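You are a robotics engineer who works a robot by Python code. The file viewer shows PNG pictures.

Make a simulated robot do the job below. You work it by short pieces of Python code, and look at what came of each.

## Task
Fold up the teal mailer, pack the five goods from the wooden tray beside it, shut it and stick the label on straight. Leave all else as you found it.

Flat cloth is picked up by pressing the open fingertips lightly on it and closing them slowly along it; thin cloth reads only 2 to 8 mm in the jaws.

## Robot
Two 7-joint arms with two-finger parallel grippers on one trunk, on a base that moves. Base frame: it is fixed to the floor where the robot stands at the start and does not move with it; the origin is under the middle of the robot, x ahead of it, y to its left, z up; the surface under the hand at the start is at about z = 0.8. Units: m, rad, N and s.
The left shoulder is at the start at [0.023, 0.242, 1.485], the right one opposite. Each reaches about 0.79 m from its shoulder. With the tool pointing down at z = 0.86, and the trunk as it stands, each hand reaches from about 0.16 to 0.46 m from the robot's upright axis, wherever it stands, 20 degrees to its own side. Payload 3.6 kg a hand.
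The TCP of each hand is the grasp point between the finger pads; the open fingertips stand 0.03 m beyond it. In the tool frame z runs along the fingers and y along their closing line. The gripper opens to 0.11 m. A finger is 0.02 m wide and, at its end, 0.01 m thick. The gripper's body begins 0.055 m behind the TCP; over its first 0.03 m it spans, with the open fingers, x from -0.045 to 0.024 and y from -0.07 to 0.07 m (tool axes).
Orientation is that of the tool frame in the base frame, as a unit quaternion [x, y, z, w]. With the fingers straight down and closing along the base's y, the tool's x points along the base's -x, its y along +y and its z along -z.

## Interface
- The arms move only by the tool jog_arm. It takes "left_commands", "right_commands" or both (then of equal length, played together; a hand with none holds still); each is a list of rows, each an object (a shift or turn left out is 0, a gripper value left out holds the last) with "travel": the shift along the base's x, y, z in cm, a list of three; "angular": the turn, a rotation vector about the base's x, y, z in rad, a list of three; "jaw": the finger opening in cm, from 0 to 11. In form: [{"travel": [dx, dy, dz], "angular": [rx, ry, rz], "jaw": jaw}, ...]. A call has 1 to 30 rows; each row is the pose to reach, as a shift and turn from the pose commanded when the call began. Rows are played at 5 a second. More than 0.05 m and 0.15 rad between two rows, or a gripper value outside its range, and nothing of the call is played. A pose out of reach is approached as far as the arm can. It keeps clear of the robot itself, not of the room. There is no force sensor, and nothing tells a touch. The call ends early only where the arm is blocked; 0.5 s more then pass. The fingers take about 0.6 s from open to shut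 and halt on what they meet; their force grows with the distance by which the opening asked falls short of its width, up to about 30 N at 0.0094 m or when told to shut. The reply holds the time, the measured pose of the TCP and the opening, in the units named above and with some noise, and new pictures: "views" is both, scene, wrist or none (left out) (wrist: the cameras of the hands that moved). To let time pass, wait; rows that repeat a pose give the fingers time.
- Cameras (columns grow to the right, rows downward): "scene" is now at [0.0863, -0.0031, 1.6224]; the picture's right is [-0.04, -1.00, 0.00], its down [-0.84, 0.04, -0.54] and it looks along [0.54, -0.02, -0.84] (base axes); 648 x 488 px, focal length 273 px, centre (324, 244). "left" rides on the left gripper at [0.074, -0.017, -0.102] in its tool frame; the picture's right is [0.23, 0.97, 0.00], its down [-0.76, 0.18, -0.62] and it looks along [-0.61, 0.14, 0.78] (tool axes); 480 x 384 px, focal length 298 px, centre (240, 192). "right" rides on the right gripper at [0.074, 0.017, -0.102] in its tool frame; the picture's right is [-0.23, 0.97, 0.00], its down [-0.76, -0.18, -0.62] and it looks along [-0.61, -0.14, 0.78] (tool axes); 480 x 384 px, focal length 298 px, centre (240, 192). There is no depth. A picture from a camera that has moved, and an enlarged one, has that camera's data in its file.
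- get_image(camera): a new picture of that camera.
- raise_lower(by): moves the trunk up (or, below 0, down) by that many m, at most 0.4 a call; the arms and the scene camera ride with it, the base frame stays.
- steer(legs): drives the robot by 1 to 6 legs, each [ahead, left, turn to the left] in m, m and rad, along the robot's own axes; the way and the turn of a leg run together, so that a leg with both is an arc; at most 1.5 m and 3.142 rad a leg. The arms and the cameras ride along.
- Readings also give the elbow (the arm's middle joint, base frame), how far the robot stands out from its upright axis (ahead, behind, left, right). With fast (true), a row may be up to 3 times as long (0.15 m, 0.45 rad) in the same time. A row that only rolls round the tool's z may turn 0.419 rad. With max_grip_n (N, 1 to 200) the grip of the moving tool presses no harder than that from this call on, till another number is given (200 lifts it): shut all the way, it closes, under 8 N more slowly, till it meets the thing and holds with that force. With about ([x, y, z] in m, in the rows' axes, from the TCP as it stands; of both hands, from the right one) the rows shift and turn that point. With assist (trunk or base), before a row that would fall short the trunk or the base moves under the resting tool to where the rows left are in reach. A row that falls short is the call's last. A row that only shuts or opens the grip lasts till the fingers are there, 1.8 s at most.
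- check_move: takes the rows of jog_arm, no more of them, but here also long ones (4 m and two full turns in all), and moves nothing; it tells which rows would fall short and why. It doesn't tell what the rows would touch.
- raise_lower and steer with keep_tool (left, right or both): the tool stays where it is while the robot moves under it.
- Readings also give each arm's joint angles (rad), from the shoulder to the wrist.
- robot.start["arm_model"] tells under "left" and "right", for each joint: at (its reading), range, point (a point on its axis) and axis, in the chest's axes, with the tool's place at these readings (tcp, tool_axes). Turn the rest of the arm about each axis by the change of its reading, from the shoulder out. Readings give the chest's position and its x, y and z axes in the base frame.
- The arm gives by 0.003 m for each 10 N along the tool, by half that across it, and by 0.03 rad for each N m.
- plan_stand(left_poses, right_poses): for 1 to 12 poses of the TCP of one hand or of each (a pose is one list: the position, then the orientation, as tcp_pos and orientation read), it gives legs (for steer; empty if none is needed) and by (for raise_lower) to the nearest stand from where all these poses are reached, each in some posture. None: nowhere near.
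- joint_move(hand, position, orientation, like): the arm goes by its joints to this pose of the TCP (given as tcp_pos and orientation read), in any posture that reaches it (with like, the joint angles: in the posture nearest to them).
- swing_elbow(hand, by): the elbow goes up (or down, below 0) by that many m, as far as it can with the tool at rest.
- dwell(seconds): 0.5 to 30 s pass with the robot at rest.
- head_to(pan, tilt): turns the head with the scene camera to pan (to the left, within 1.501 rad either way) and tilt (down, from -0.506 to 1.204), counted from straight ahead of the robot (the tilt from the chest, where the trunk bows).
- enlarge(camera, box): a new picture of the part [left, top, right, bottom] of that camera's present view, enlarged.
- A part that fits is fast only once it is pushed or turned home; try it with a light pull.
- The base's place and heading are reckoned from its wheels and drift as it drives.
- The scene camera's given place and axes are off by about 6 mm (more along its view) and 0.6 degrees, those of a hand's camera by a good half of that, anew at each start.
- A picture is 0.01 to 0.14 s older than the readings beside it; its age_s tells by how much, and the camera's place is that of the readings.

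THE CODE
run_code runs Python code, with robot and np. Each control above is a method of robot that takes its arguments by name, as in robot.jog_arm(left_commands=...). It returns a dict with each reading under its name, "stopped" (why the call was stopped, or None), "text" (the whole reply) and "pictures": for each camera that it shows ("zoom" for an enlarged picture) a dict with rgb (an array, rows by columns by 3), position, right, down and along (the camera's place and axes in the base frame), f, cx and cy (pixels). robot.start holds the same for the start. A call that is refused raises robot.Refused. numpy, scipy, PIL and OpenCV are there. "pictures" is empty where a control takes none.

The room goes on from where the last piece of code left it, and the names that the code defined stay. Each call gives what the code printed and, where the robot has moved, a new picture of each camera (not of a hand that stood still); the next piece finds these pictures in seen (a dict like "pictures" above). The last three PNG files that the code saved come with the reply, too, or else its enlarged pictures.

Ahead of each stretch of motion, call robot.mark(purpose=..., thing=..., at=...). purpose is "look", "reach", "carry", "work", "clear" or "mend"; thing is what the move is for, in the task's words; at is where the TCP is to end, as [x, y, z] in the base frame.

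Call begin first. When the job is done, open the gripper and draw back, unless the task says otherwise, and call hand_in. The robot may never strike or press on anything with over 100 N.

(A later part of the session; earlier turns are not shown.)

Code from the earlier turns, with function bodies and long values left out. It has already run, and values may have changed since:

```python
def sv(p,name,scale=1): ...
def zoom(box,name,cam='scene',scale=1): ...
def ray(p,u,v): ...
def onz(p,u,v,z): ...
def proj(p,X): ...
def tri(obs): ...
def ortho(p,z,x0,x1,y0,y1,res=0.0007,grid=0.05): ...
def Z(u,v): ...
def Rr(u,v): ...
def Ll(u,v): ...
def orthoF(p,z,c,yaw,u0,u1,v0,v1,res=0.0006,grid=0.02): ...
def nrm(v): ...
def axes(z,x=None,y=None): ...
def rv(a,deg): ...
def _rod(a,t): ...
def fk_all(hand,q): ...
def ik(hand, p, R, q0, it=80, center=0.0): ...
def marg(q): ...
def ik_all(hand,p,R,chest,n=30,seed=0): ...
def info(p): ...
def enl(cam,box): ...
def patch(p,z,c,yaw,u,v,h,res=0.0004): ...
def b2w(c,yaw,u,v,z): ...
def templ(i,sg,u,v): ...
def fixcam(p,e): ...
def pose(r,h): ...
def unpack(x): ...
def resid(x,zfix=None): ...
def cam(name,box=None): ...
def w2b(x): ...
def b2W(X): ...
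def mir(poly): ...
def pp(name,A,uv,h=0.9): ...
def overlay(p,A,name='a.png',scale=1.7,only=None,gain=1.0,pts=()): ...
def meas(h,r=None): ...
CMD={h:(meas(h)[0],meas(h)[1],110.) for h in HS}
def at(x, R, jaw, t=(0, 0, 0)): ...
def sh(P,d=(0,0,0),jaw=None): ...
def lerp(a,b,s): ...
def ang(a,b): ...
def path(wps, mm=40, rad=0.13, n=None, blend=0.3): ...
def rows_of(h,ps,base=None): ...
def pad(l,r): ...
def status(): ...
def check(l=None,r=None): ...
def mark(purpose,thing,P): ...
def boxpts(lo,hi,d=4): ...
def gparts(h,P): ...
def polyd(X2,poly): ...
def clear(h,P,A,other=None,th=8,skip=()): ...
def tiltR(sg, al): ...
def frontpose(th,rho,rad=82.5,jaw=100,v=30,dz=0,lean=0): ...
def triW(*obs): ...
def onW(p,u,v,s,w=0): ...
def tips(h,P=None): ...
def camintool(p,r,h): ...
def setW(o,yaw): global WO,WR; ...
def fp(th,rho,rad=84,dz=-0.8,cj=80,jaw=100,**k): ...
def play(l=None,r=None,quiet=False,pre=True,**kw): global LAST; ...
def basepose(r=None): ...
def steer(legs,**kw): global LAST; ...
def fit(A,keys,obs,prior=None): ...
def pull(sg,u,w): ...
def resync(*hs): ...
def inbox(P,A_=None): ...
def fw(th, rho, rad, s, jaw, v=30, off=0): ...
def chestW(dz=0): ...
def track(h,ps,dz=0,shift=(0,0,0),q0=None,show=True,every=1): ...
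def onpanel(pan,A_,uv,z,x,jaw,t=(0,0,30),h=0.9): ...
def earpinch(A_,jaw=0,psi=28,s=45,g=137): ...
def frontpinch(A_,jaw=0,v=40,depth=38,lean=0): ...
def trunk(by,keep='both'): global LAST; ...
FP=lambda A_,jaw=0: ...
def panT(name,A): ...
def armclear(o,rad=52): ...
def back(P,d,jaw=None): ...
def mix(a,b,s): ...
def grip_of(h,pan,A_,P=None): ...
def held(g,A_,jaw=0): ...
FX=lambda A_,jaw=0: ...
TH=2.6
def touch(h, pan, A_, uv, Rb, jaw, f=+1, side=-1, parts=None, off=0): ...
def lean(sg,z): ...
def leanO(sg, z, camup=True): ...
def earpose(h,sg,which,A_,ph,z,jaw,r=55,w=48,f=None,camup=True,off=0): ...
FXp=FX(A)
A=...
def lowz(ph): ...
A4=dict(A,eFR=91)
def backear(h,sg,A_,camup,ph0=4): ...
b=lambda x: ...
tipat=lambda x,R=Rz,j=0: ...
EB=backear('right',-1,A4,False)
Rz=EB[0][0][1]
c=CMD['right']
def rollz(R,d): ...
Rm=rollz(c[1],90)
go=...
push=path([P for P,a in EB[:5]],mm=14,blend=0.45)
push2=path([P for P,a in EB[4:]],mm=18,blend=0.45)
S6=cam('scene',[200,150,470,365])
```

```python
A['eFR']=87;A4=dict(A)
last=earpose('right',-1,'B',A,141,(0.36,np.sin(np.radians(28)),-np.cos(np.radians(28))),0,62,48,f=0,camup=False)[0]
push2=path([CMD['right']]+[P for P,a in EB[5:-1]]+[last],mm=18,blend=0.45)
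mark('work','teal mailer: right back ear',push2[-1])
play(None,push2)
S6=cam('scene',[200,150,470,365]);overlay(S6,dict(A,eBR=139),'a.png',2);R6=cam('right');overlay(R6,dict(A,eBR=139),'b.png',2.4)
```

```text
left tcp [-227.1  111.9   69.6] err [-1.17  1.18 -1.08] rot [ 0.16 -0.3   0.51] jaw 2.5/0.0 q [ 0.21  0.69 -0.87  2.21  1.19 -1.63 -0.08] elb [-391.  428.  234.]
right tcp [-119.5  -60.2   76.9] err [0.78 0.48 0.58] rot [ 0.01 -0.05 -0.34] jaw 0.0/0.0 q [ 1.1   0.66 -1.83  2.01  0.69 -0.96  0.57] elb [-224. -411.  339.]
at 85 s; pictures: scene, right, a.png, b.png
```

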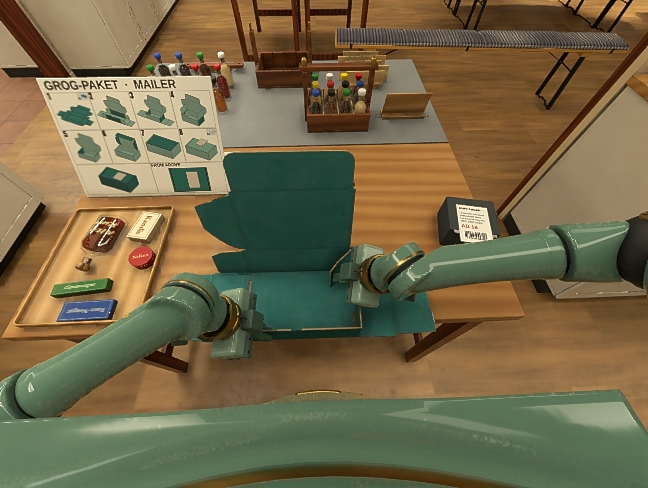

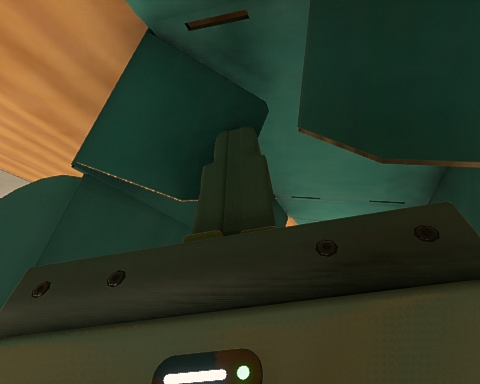

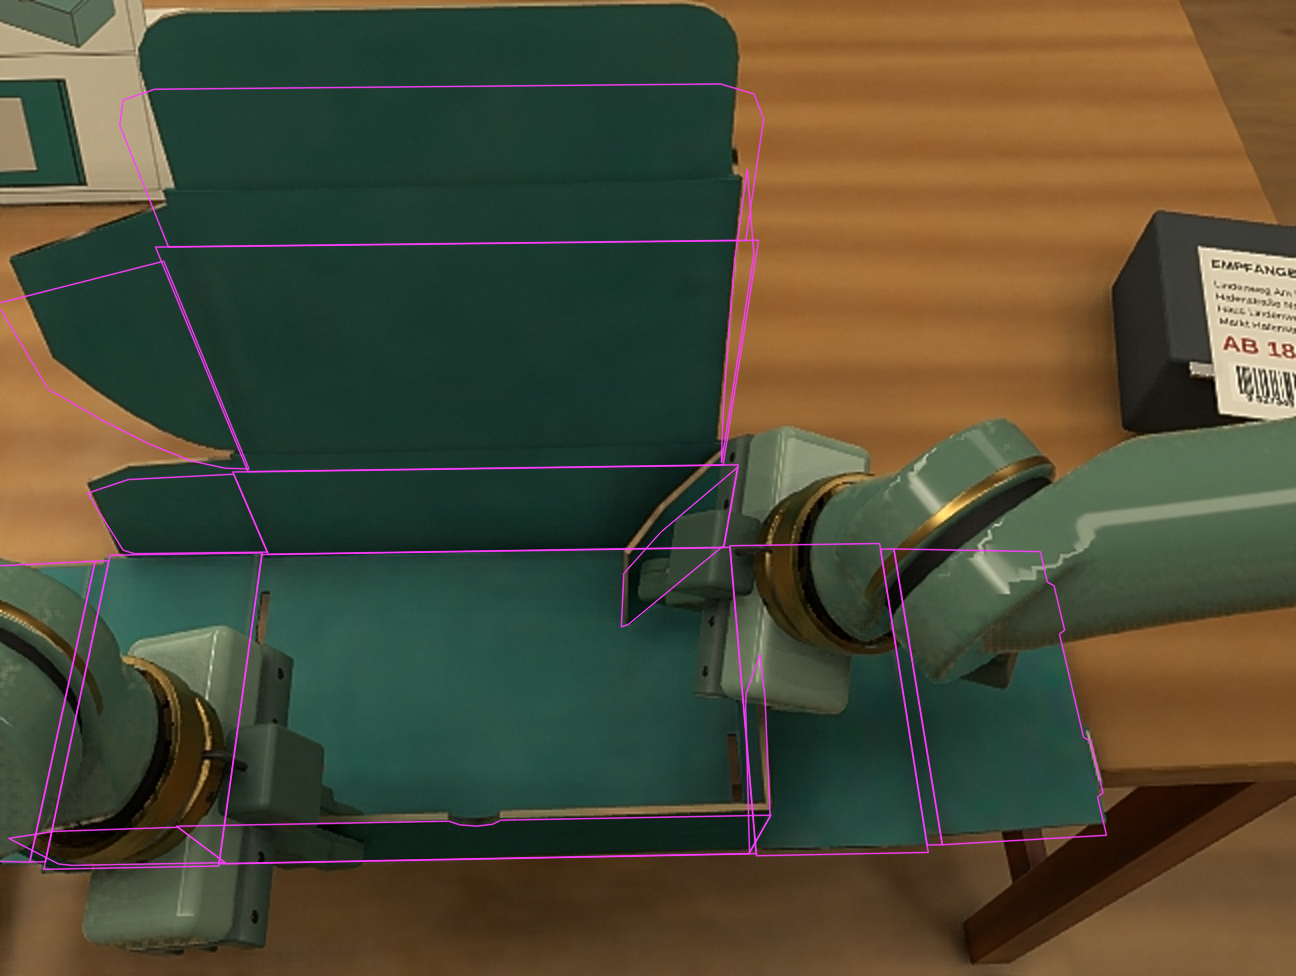

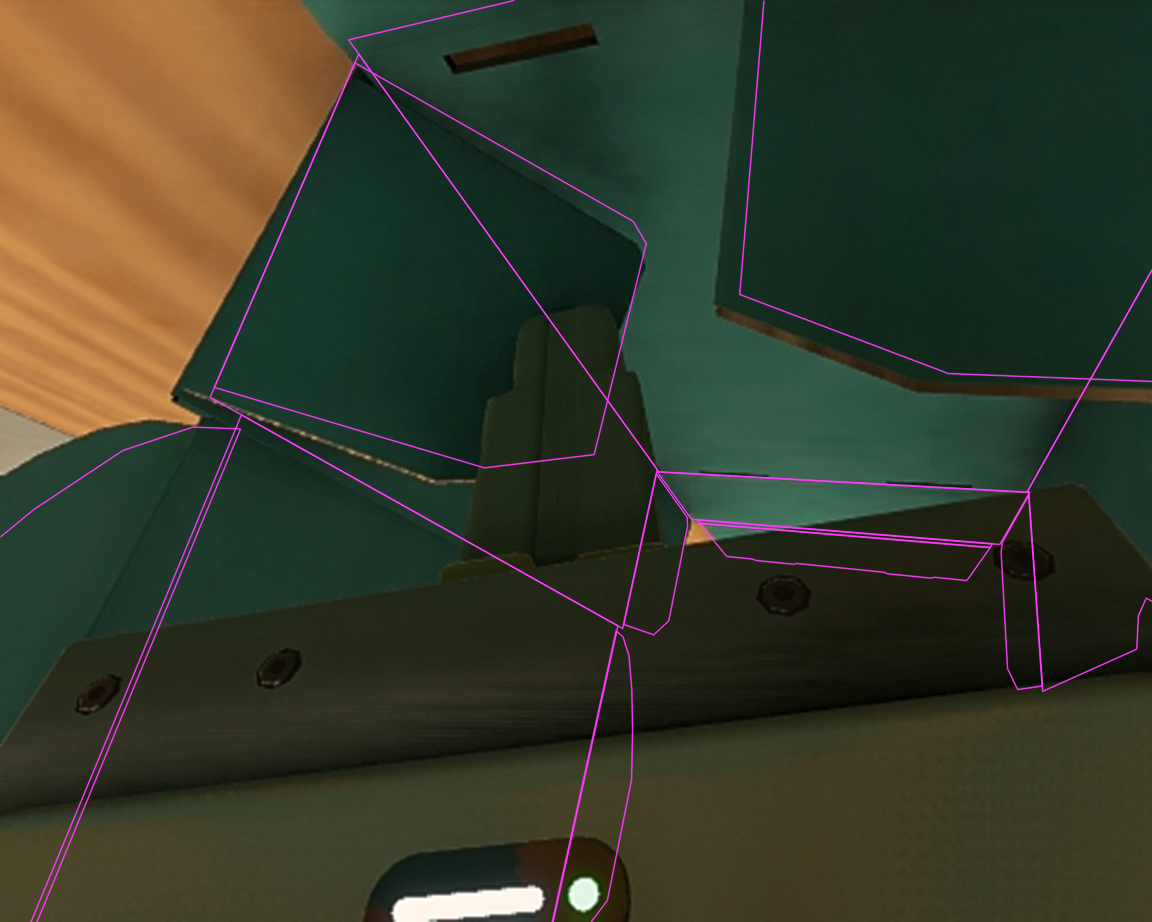

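```python
A.update(eBR=90)
def sideR(sg,al,yw):
    a=np.radians(al);return leanO(sg,(0,np.sin(a),-np.cos(a)),False)@rv([0,0,1],-sg*yw)
def sidepose(h,sg,A_,th,gam,r,ub,al,yw,jaw=0,gap=None,off=0,split=0.5):
    S='L' if sg>0 else 'R';a=dict(A_);a['o'+S]=th;a['s'+S]=gam*split;a['i'+S]=gam*(1-split);R=sideR(sg,al,yw);f=-sg
    def mk(j): return touch(h,'i'+S,a,(ub,sg*(218.8+r)),R,j,f if (j>0) else 0,off=off)
    if gap is not None:
        jaw=60
        for _ in range(4):
            P=mk(jaw);X=gparts(h,P)['f-' if f>0 else 'f+'];Rp_,t=panT('o'+S,a);Y=(X-t)@Rp_
            m=sg*Y[:,1]<213; m=m if m.any() else np.ones(len(Y),bool)
            jaw+=gap-((-(Y[m,2]-0.9)).min()-TH/2)
    return mk(jaw),a
def stage1(h,sg,A_,ub=-66):
    return [sidepose(h,sg,A_,th,0,r,ub,al,0,off=o) for th,r,al,o in ((0,68,40,3),(3,67,40,0),(10,66,40,0),(20,66,40,0),(32,66,40,0),(44,65,40,0),(56,64,40,0),(68,62,38,0),(79,60,36,0),(90,60,34,0))]
def stage2(h,sg,A_):
    return [sidepose(h,sg,A_,90,g,60,ub,al,yw,j) for g,ub,al,yw,j in ((12,-58,30,14,0),(24,-49,26,30,0),(36,-39,22,47,12),(48,-29,19,63,42),(60,-20,16,78,72),(72,-13,14,88,92),(82,-10,13,90,92))]
def stage3(h,sg,A_):
    return [sidepose(h,sg,A_,90,g,r,-10,al,90,gap=gp) for g,r,al,gp in ((92,60,12,10),(104,60,10,3),(118,60,7,1),(132,61,4,0.5),(146,62,2,0),(158,63,0,0))]
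s1=stage1('right',-1,A);s2=stage2('right',-1,A);s3=stage3('right',-1,A)
print(s2[-1][0][1].round(2))
for P,a in s1+s2+s3: print(a['oR'],a['sR']*2,P[0].round(),round(P[2]),clear('right',P,a,FXp,th=8))
c=CMD['right'];R1=s1[0][0][1]
go=path([c,tipat((17,-135,50),c[1]),tipat((8,-190,52),Rz),tipat((-55,-315,35),R1),tipat((-66,-318,-12),R1),s1[0][0]],mm=38,blend=0.35)
print([clear('right',P,A,FXp,th=8) for P in go])
p1=path([P for P,a in s1],mm=24,blend=0.45);p2=path([s1[-1][0]]+[P for P,a in s2],mm=20,rad=0.14,blend=0.45);p3=path([s2[-1][0]]+[P for P,a in s3],mm=12,blend=0.45)
print(armclear(track('right',go+p1+p2+p3,every=6)));check(None,go+p1);check(None,go+p1+p2+p3)
```

```text
[[-1.    0.02  0.01]
 [ 0.02  0.97  0.22]
 [-0.    0.22 -0.97]]
0 0.0 [-217. -266.  -17.] 0 {'f+|iR': 4.9, 'f-|iR': 2.6}
3 0.0 [-217. -267.   -2.] 0 {'f+|iR': 1.4, 'f-|iR': 0.4}
10 0.0 [-217. -267.   22.] 0 {'f+|iR': 1.2, 'f-|iR': 0.4}
20 0.0 [-217. -263.   55.] 0 {'f+|iR': 2.0, 'f-|iR': 0.4}
32 0.0 [-216. -250.   91.] 0 {'f+|iR': 2.3, 'f-|iR': 0.4}
44 0.0 [-216. -229.  122.] 0 {'f+|iR': 0.7, 'f-|iR': 0.4}
56 0.0 [-215. -204.  146.] 0 {'f+|iR': 0.4, 'f-|iR': 0.4}
68 0.0 [-215. -174.  162.] 0 {'f+|iR': 0.4, 'f-|iR': 0.4}
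79 0.0 [-214. -145.  171.] 0 {'f+|iR': 0.4, 'f-|iR': 0.4}
90 0.0 [-213. -115.  176.] 0 {'f+|iR': 0.4, 'f-|iR': 0.4}
90 12.0 [-205. -101.  178.] 0 {'f+|iR': 0.4, 'f-|iR': 2.2}
90 24.0 [-195.  -86.  177.] 0 {'f+|iR': 0.4, 'f-|iR': 3.6}
90 36.0 [-178.  -76.  168.] 12 {'f+|iR': 0.4}
90 48.0 [-163.  -77.  155.] 42 {'f+|iR': 0.4}
90 60.0 [-158.  -83.  141.] 72 {'f+|iR': 0.4}
90 72.0 [-158.  -86.  127.] 92 {'f+|iR': 0.4}
90 82.0 [-156.  -83.  117.] 92 {'f+|iR': 0.4}
90 92.0 [-156.  -72.  110.] 73 {'f+|iR': 0.4}
90 104.0 [-156.  -68.  100.] 65 {'f-|eFR': 3.0, 'f-|oR': 3.4, 'f-|sR': 6.7, 'f+|iR': 0.4}
90 118.0 [-156.  -67.   89.] 59 {'f-|eFR': 1.0, 'f-|oR': 1.4, 'f-|sR': 5.1, 'f+|iR': 0.4}
90 132.0 [-156.  -68.   77.] 52 {'f-|eFR': 0.4, 'f-|oR': 0.9, 'f-|sR': 3.6, 'f+|iR': 0.4}
90 146.0 [-156.  -71.   67.] 43 {'f-|eBR': 7.4, 'f-|eFR': -0.1, 'f-|oR': 0.4, 'f-|sR': 2.2, 'f+|iR': 0.4}
90 158.0 [-156.  -75.   59.] 33 {'f-|eBR': 7.1, 'f-|eFR': -0.1, 'f-|oR': 0.4, 'f-|sR': 0.5, 'f+|iR': 0.4, 'f-|iR': 7.7}
[{'f+|eBR': -0.9, 'f-|eBR': -0.9, 'f+|eFR': 5.4}, {}, {}, {}, {}, {}, {}, {}, {}, {'f-|iR': 7.4}, {'f+|iR': 4.9, 'f-|iR': 2.6}]
0 e0.0 [ 0.92  0.79 -1.65  2.08  0.7  -0.97  0.38] elb [-268. -443.  322.] wr [-200. -176.  233.] d 356
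6 e0.0 [ 0.6   1.22 -1.27  1.94  1.82 -0.8  -0.95] elb [-370. -524.  371.] wr [-186. -360.  219.] d 388
12 e0.0 [ 0.05  1.13 -0.74  1.84  1.9  -0.89 -1.19] elb [-427. -515.  332.] wr [-220. -388.  175.] d 409
18 e0.0 [ 0.18  1.22 -0.7   2.27  1.72 -1.02 -0.61] elb [-410. -528.  362.] wr [-218. -323.  292.] d 307
24 e0.0 [ 0.64  0.86 -1.04  2.37  1.51 -1.51  0.42] elb [-314. -460.  301.] wr [-207. -194.  343.] d 280
30 e0.0 [ 0.94  0.7  -1.33  2.18  1.53 -1.6   1.38] elb [-244. -419.  321.] wr [-167. -140.  336.] d 330
36 e0.0 [ 0.94  0.56 -1.44  2.    1.46 -1.68  1.93] elb [-230. -382.  303.] wr [-157. -102.  289.] d 374
40 e0.0 [ 0.92  0.46 -1.52  1.86  1.44 -1.8   1.99] elb [-225. -353.  291.] wr [-156.  -75.  249.] d 407
['table 169', 'table 172', 'table 178', 'label 160', 'label 145', 'label 139', 'label 137', 'label 136', 'table 120', 'table 88', 'table 64', 'table 87', 'table 110', 'table 133', 'table 155', 'label 174', 'label 189', 'label 203', 'label 217', 'label 230', 'label 243', 'label 257', 'table 269', 'table 274', 'table 277', 'label 267', 'label 259', 'label 254', 'label 249', 'label 247', 'label 245', 'label 244', 'label 243', 'label 240', 'label 235', 'label 230', 'table 224', 'table 215', 'table 205', 'table 194', 'table 185']
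check 23 rows: every row is in reach
check 41 rows: every row is in reach
at 85 s; pictures: scene
```

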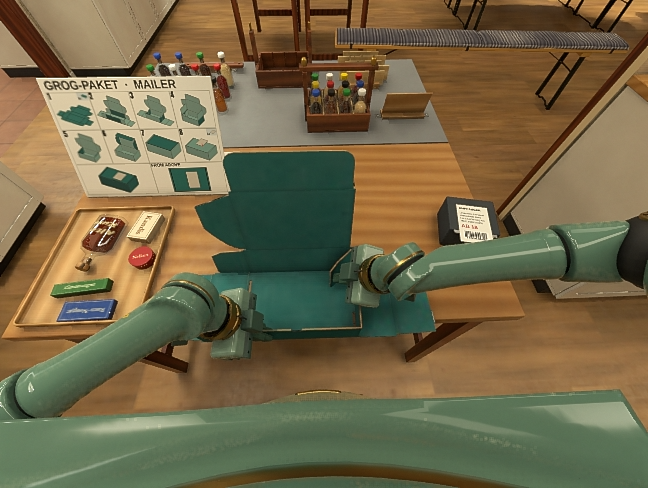

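```python
mark('reach','teal mailer: right side wall',go[-1])
play(None,go)
S6=cam('scene',[200,150,470,365]);overlay(S6,A,'a.png',2);R6=cam('right');overlay(R6,A,'b.png',2.4)
```

```text
left tcp [-227.2  111.6   69.6] err [-1.3   0.85 -1.08] rot [ 0.16 -0.38  0.1 ] jaw 2.5/0.0 q [ 0.21  0.69 -0.87  2.2   1.2  -1.63 -0.08] elb [-393.  423.  231.]
right tcp [-217.6 -264.3  -18.4] err [-0.84  2.01 -1.36] rot [ 0.02 -0.02 -0.11] jaw 0.0/0.0 q [ 0.87  1.12 -1.88  1.68  2.4  -0.43 -1.74] elb [-336. -512.  364.]
at 88 s; pictures: scene, right, a.png, b.png
```

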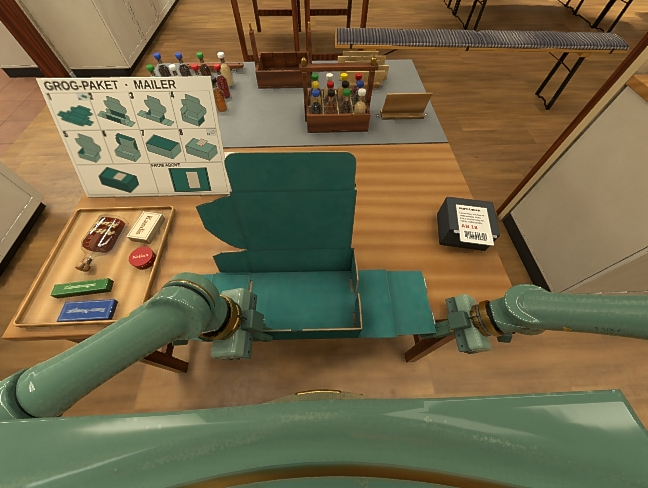

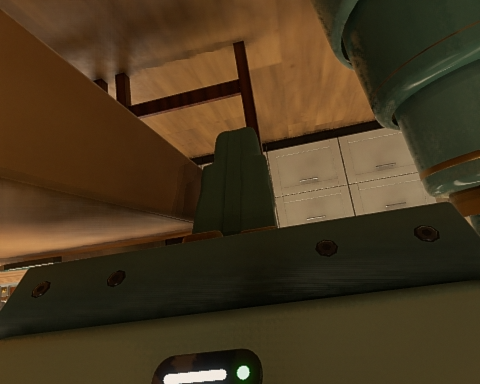

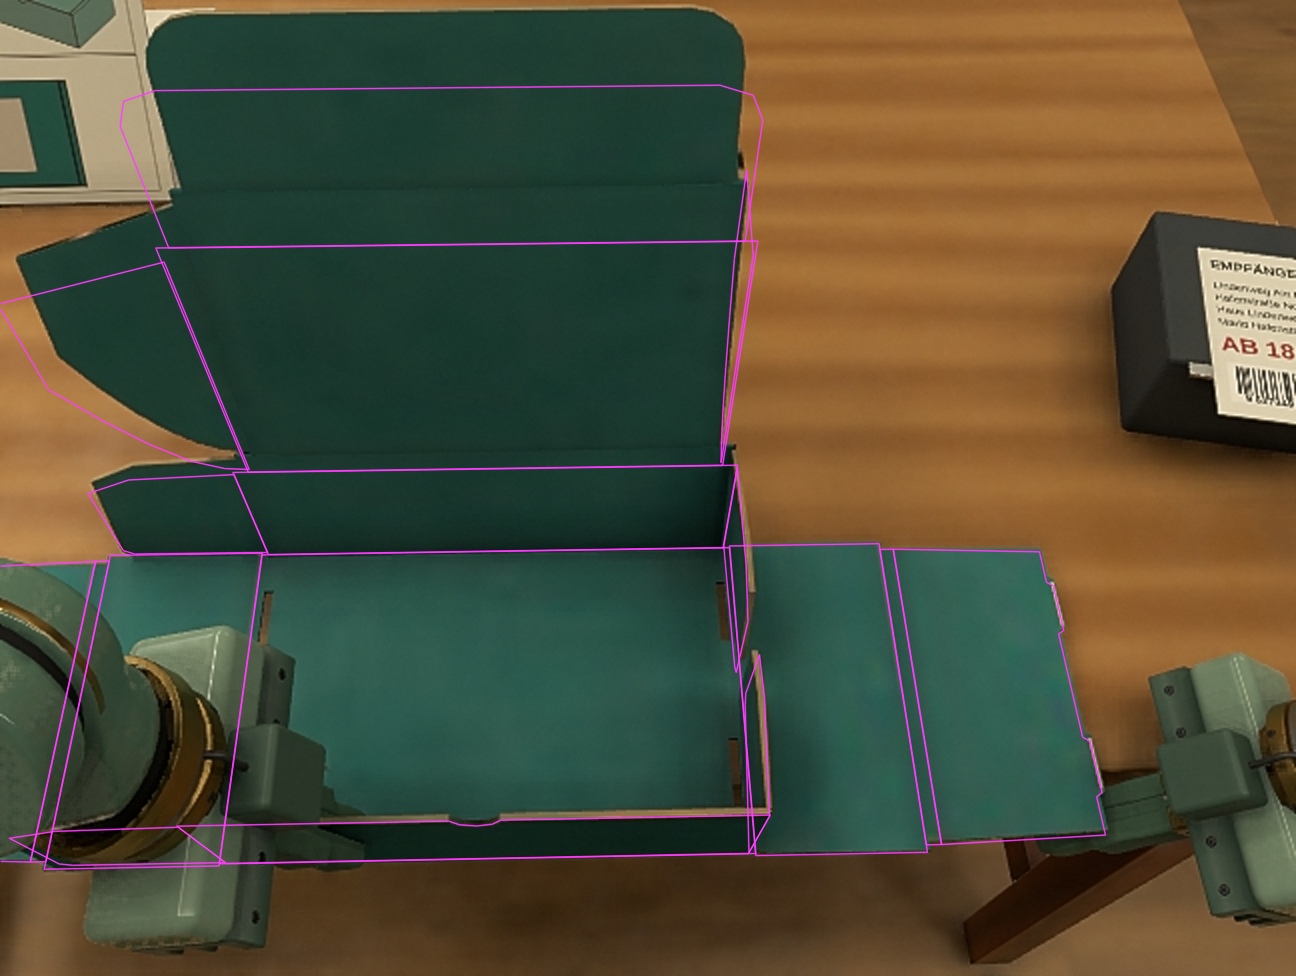

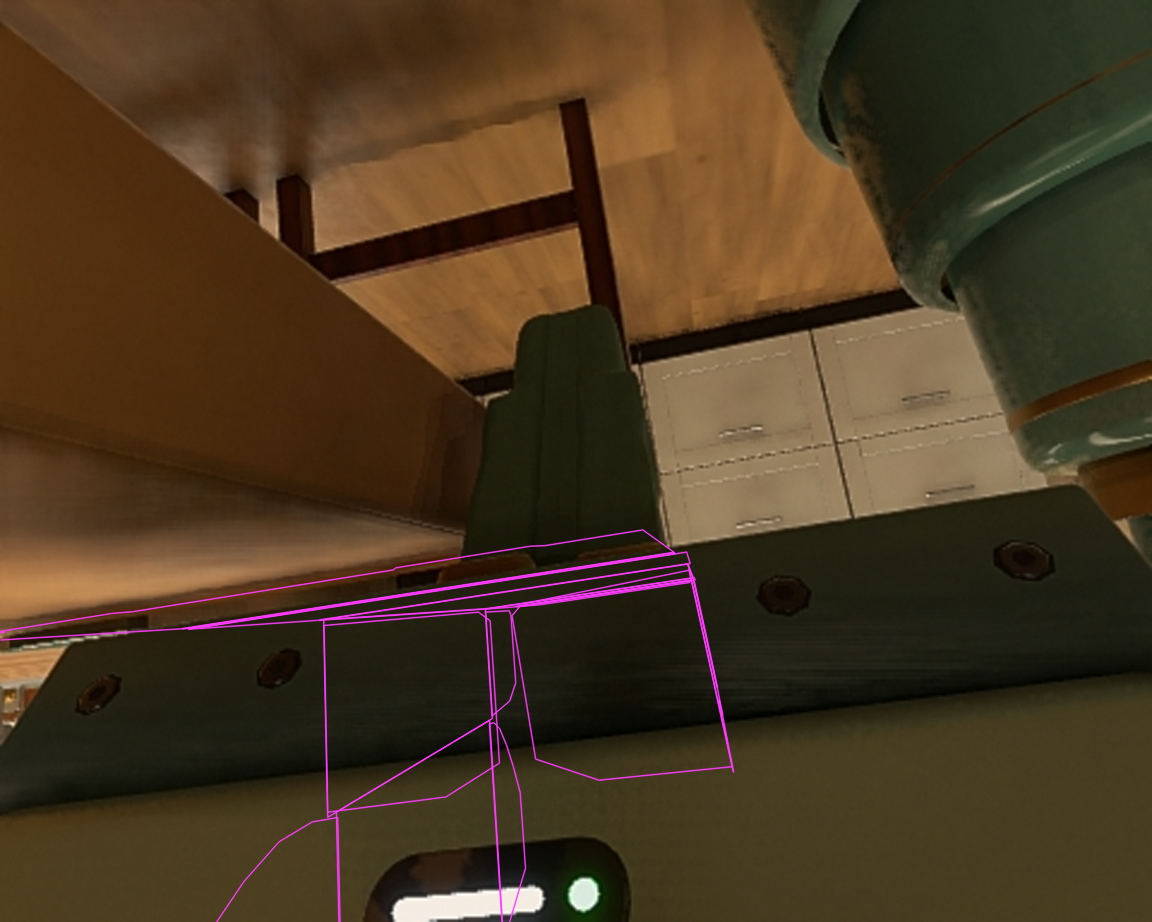

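```python
A['B']=80
mark('work','teal mailer: right side wall',p1[-1])
play(None,p1)
a=s1[-1][1];a['B']=80
S6=cam('scene',[200,150,470,365]);overlay(S6,a,'a.png',2);L6=cam('left');overlay(L6,a,'b.png',2.4);overlay(cam('right'),a,'c.png',2.4)
```

```text
left tcp [-227.2  111.7   69.6] err [-1.22  0.96 -1.08] rot [ 0.09 -0.32  0.02] jaw 2.5/0.0 q [ 0.21  0.69 -0.87  2.21  1.2  -1.63 -0.08] elb [-391.  426.  230.]
right tcp [-213.1 -112.2  176.3] err [-0.01  2.94  0.23] rot [-0.18 -0.02 -0.37] jaw 0.0/0.0 q [ 1.48  0.99 -2.03  2.4   1.27 -0.77  0.16] elb [-256. -488.  441.]
at 91 s; pictures: scene, right, a.png, b.png, c.png
```

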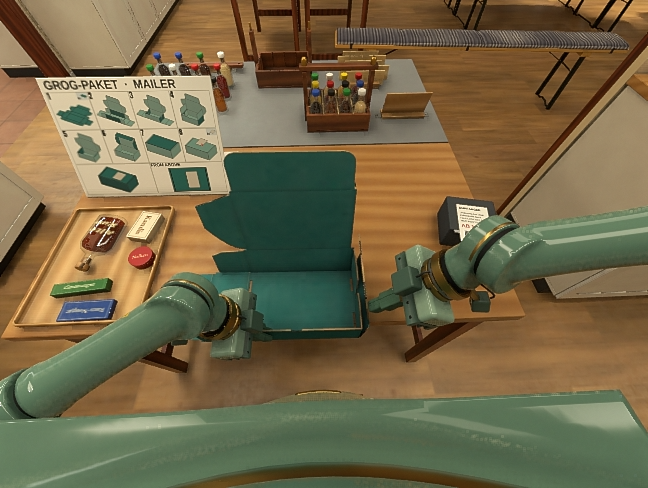

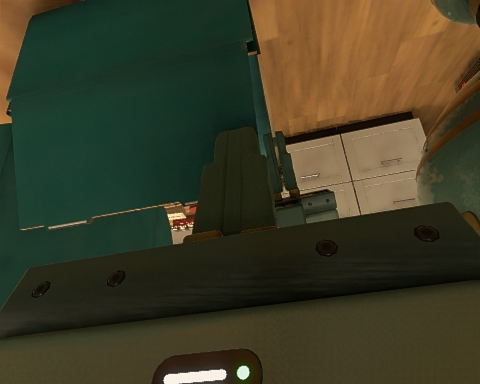

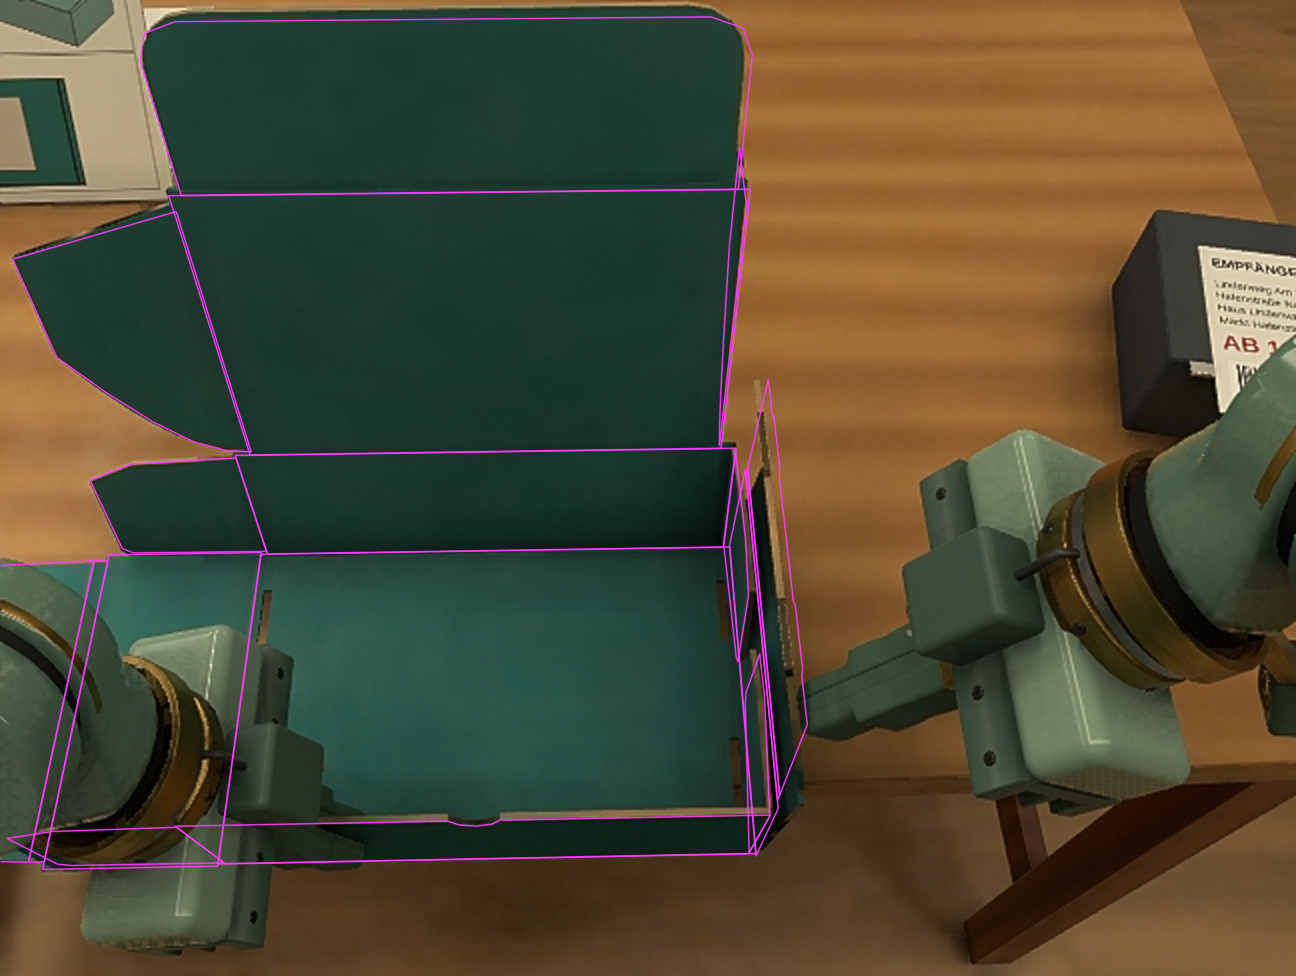

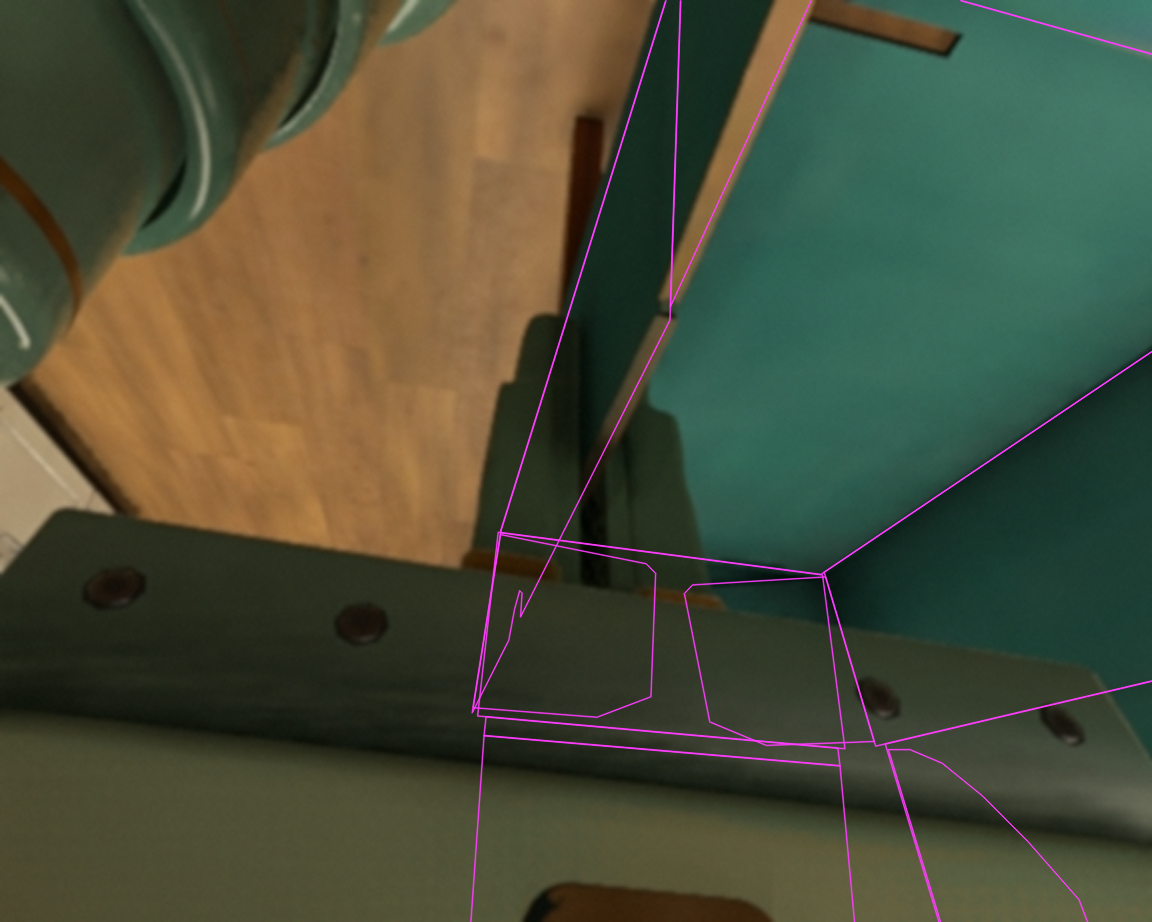

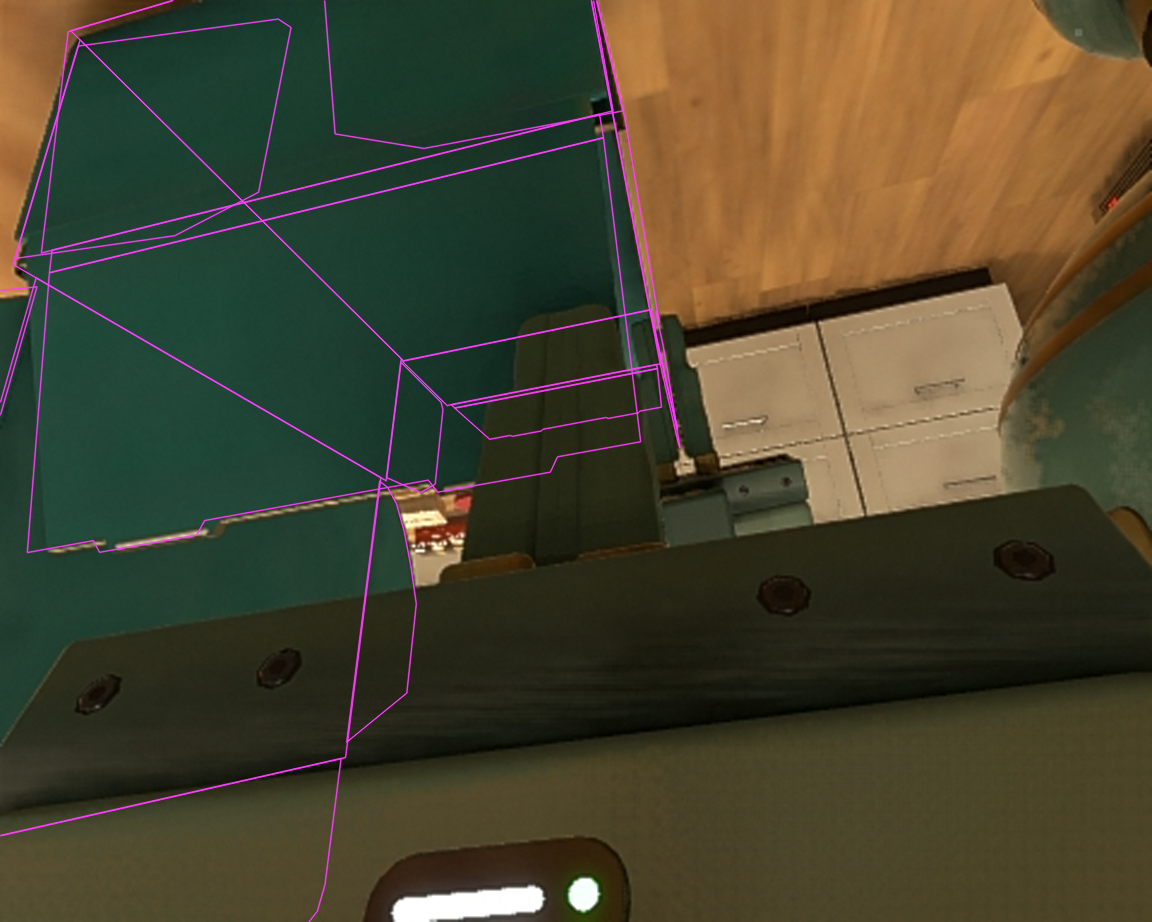

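```python
CMD['right']=sh(CMD['right'],(-0.4,2.4,-0.5))
mark('work','teal mailer: right side wall',p2[-1])
play(None,p2)
a=dict(s2[-1][1],B=82)
S6=cam('scene',[200,150,470,365]);overlay(S6,a,'a.png',2);R6=cam('right');overlay(R6,a,'c.png',2.4);sv(R6,'b.png',2.4)
```

```text
left tcp [-227.2  111.7   69.4] err [-1.22  0.96 -1.28] rot [ 0.34 -0.3   0.44] jaw 2.5/0.0 q [ 0.21  0.69 -0.87  2.21  1.19 -1.64 -0.07] elb [-390.  423.  230.]
right tcp [-156.5  -82.7  117. ] err [-0.2  -0.19 -0.21] rot [ 0.04  0.37 -0.33] jaw 92.2/92.0 q [ 1.43  0.6  -1.96  2.07  1.46 -1.17  1.94] elb [-182. -393.  413.]
at 94 s; pictures: scene, right, a.png, c.png, b.png
```

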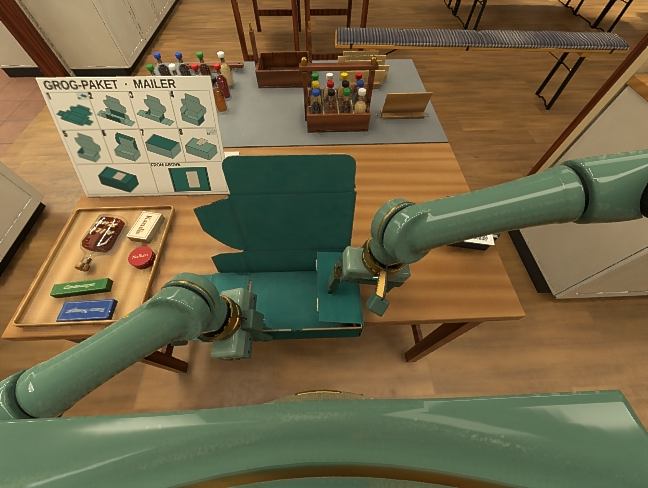

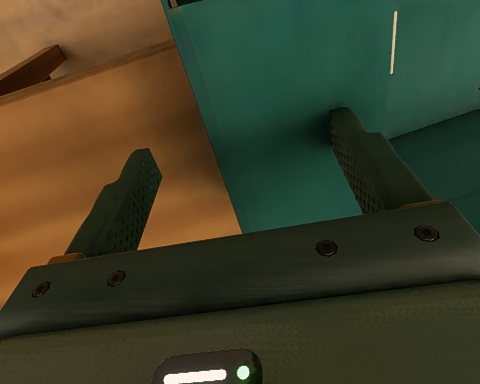

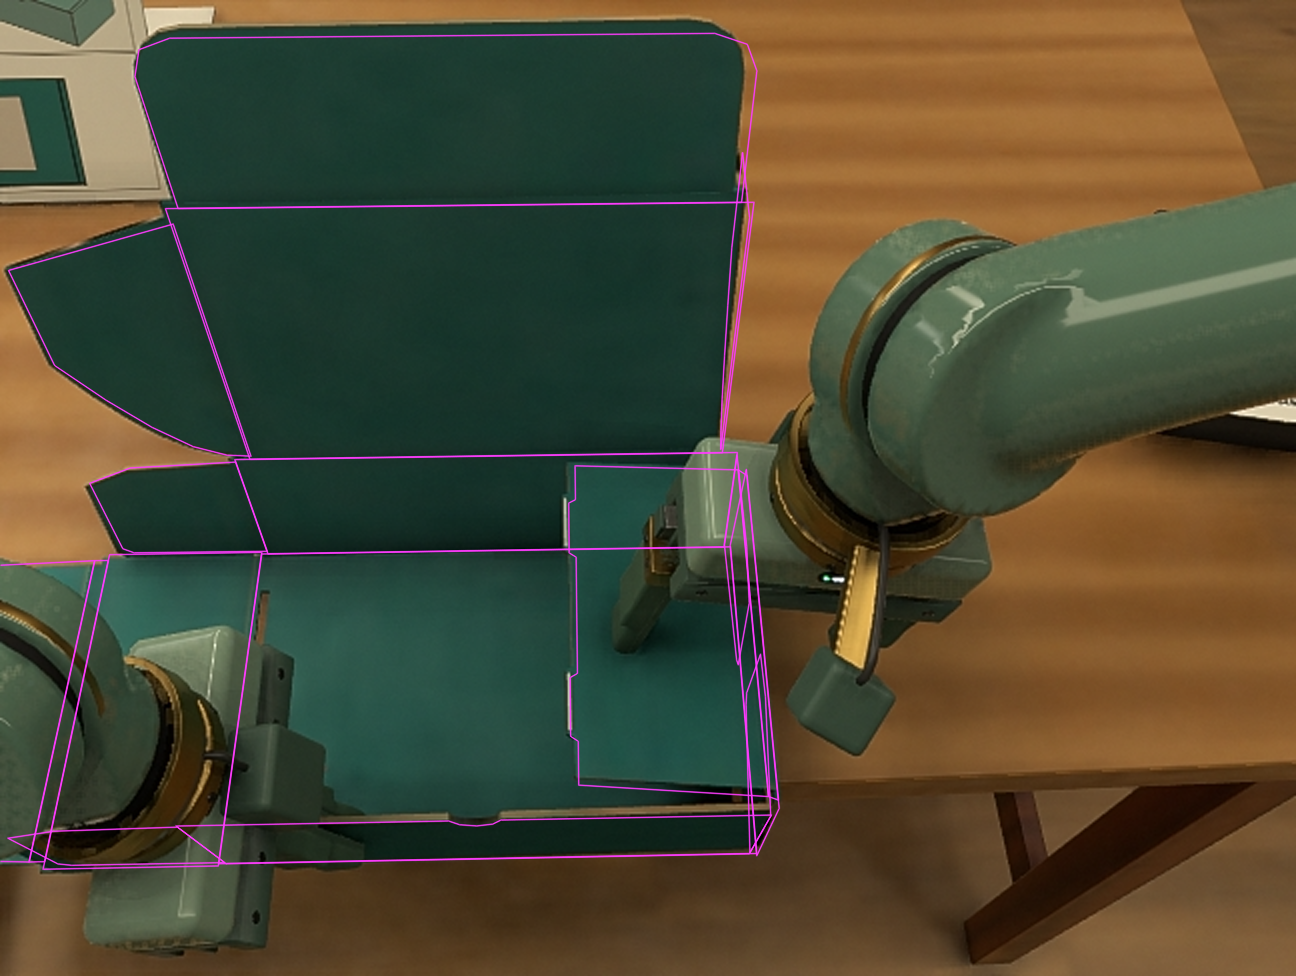

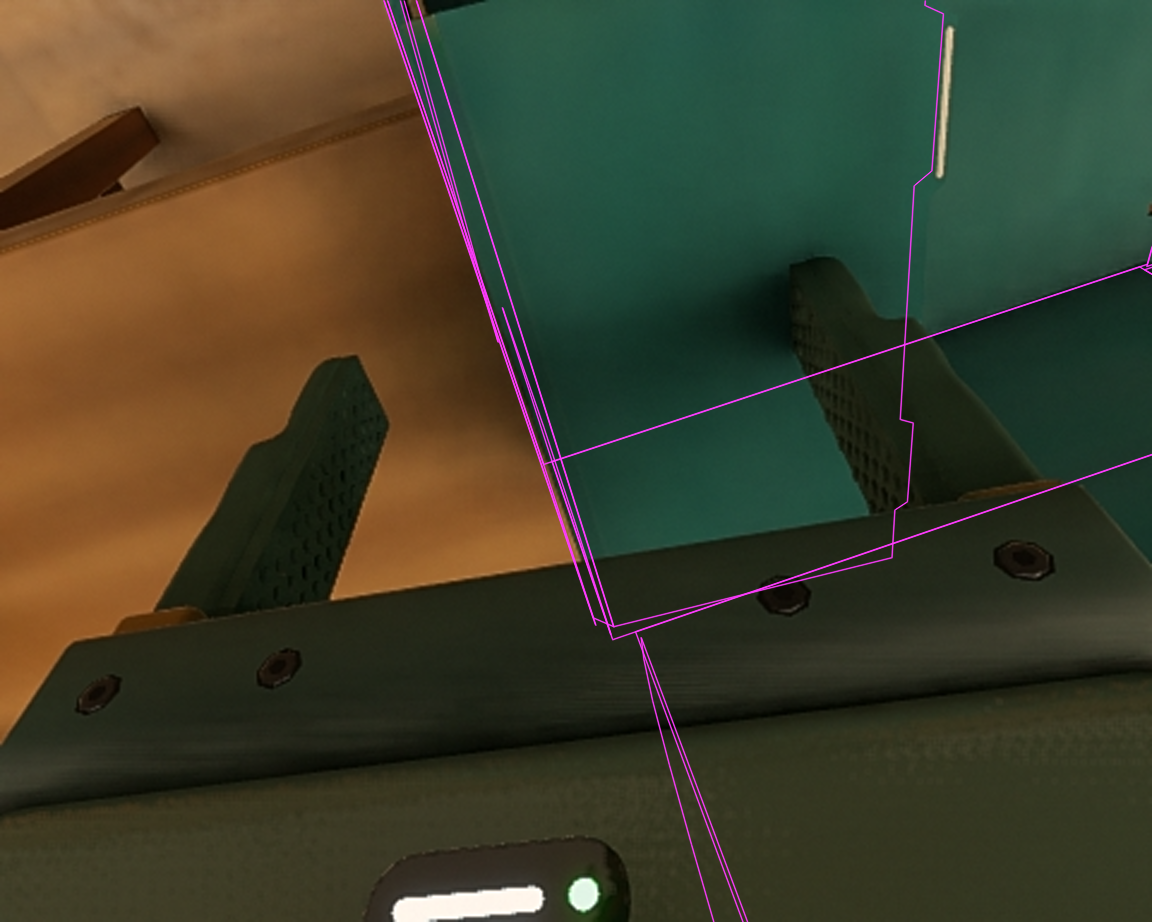

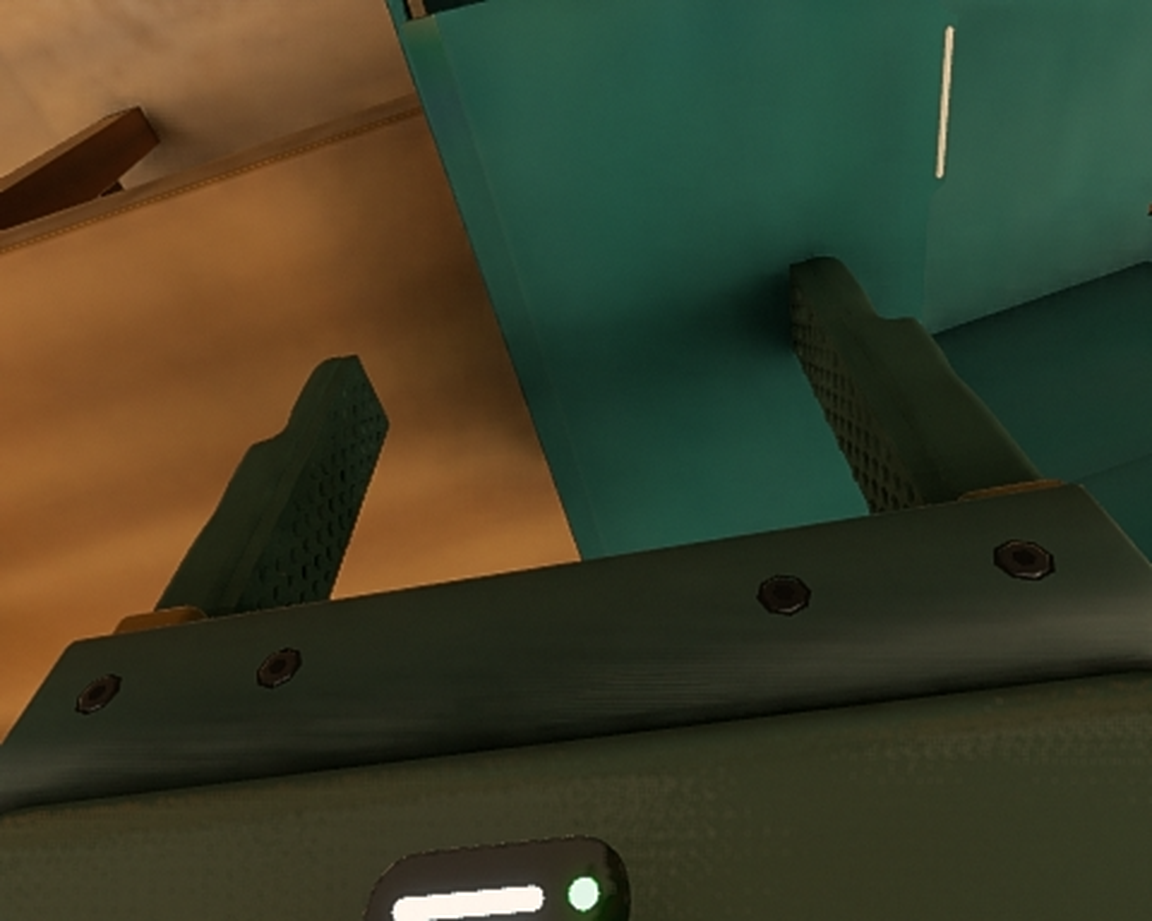

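```python
mark('work','teal mailer: right side wall',p3[-1])
play(None,p3)
a=dict(s3[-1][1],B=86)
S6=cam('scene',[280,220,420,360]);overlay(S6,a,'a.png',2,gain=1.5);R6=cam('right');overlay(R6,a,'c.png',2.4,gain=1.5);overlay(S6,a,'b.png',2,only=[],gain=1.8)
```

```text
left tcp [-227.3  111.1   69.2] err [-1.41  0.41 -1.48] rot [ 0.06 -0.15  0.06] jaw 2.5/0.0 q [ 0.21  0.69 -0.87  2.21  1.2  -1.63 -0.08] elb [-390.  423.  230.]
right tcp [-155.1  -76.5   59.9] err [ 0.98 -1.39  0.88] rot [-0.11 -0.01 -0.28] jaw 33.7/32.7 q [ 1.37  0.38 -2.05  1.87  1.49 -1.32  2.06] elb [-160. -332.  386.]
at 96 s; pictures: scene, right, a.png, c.png, b.png
```

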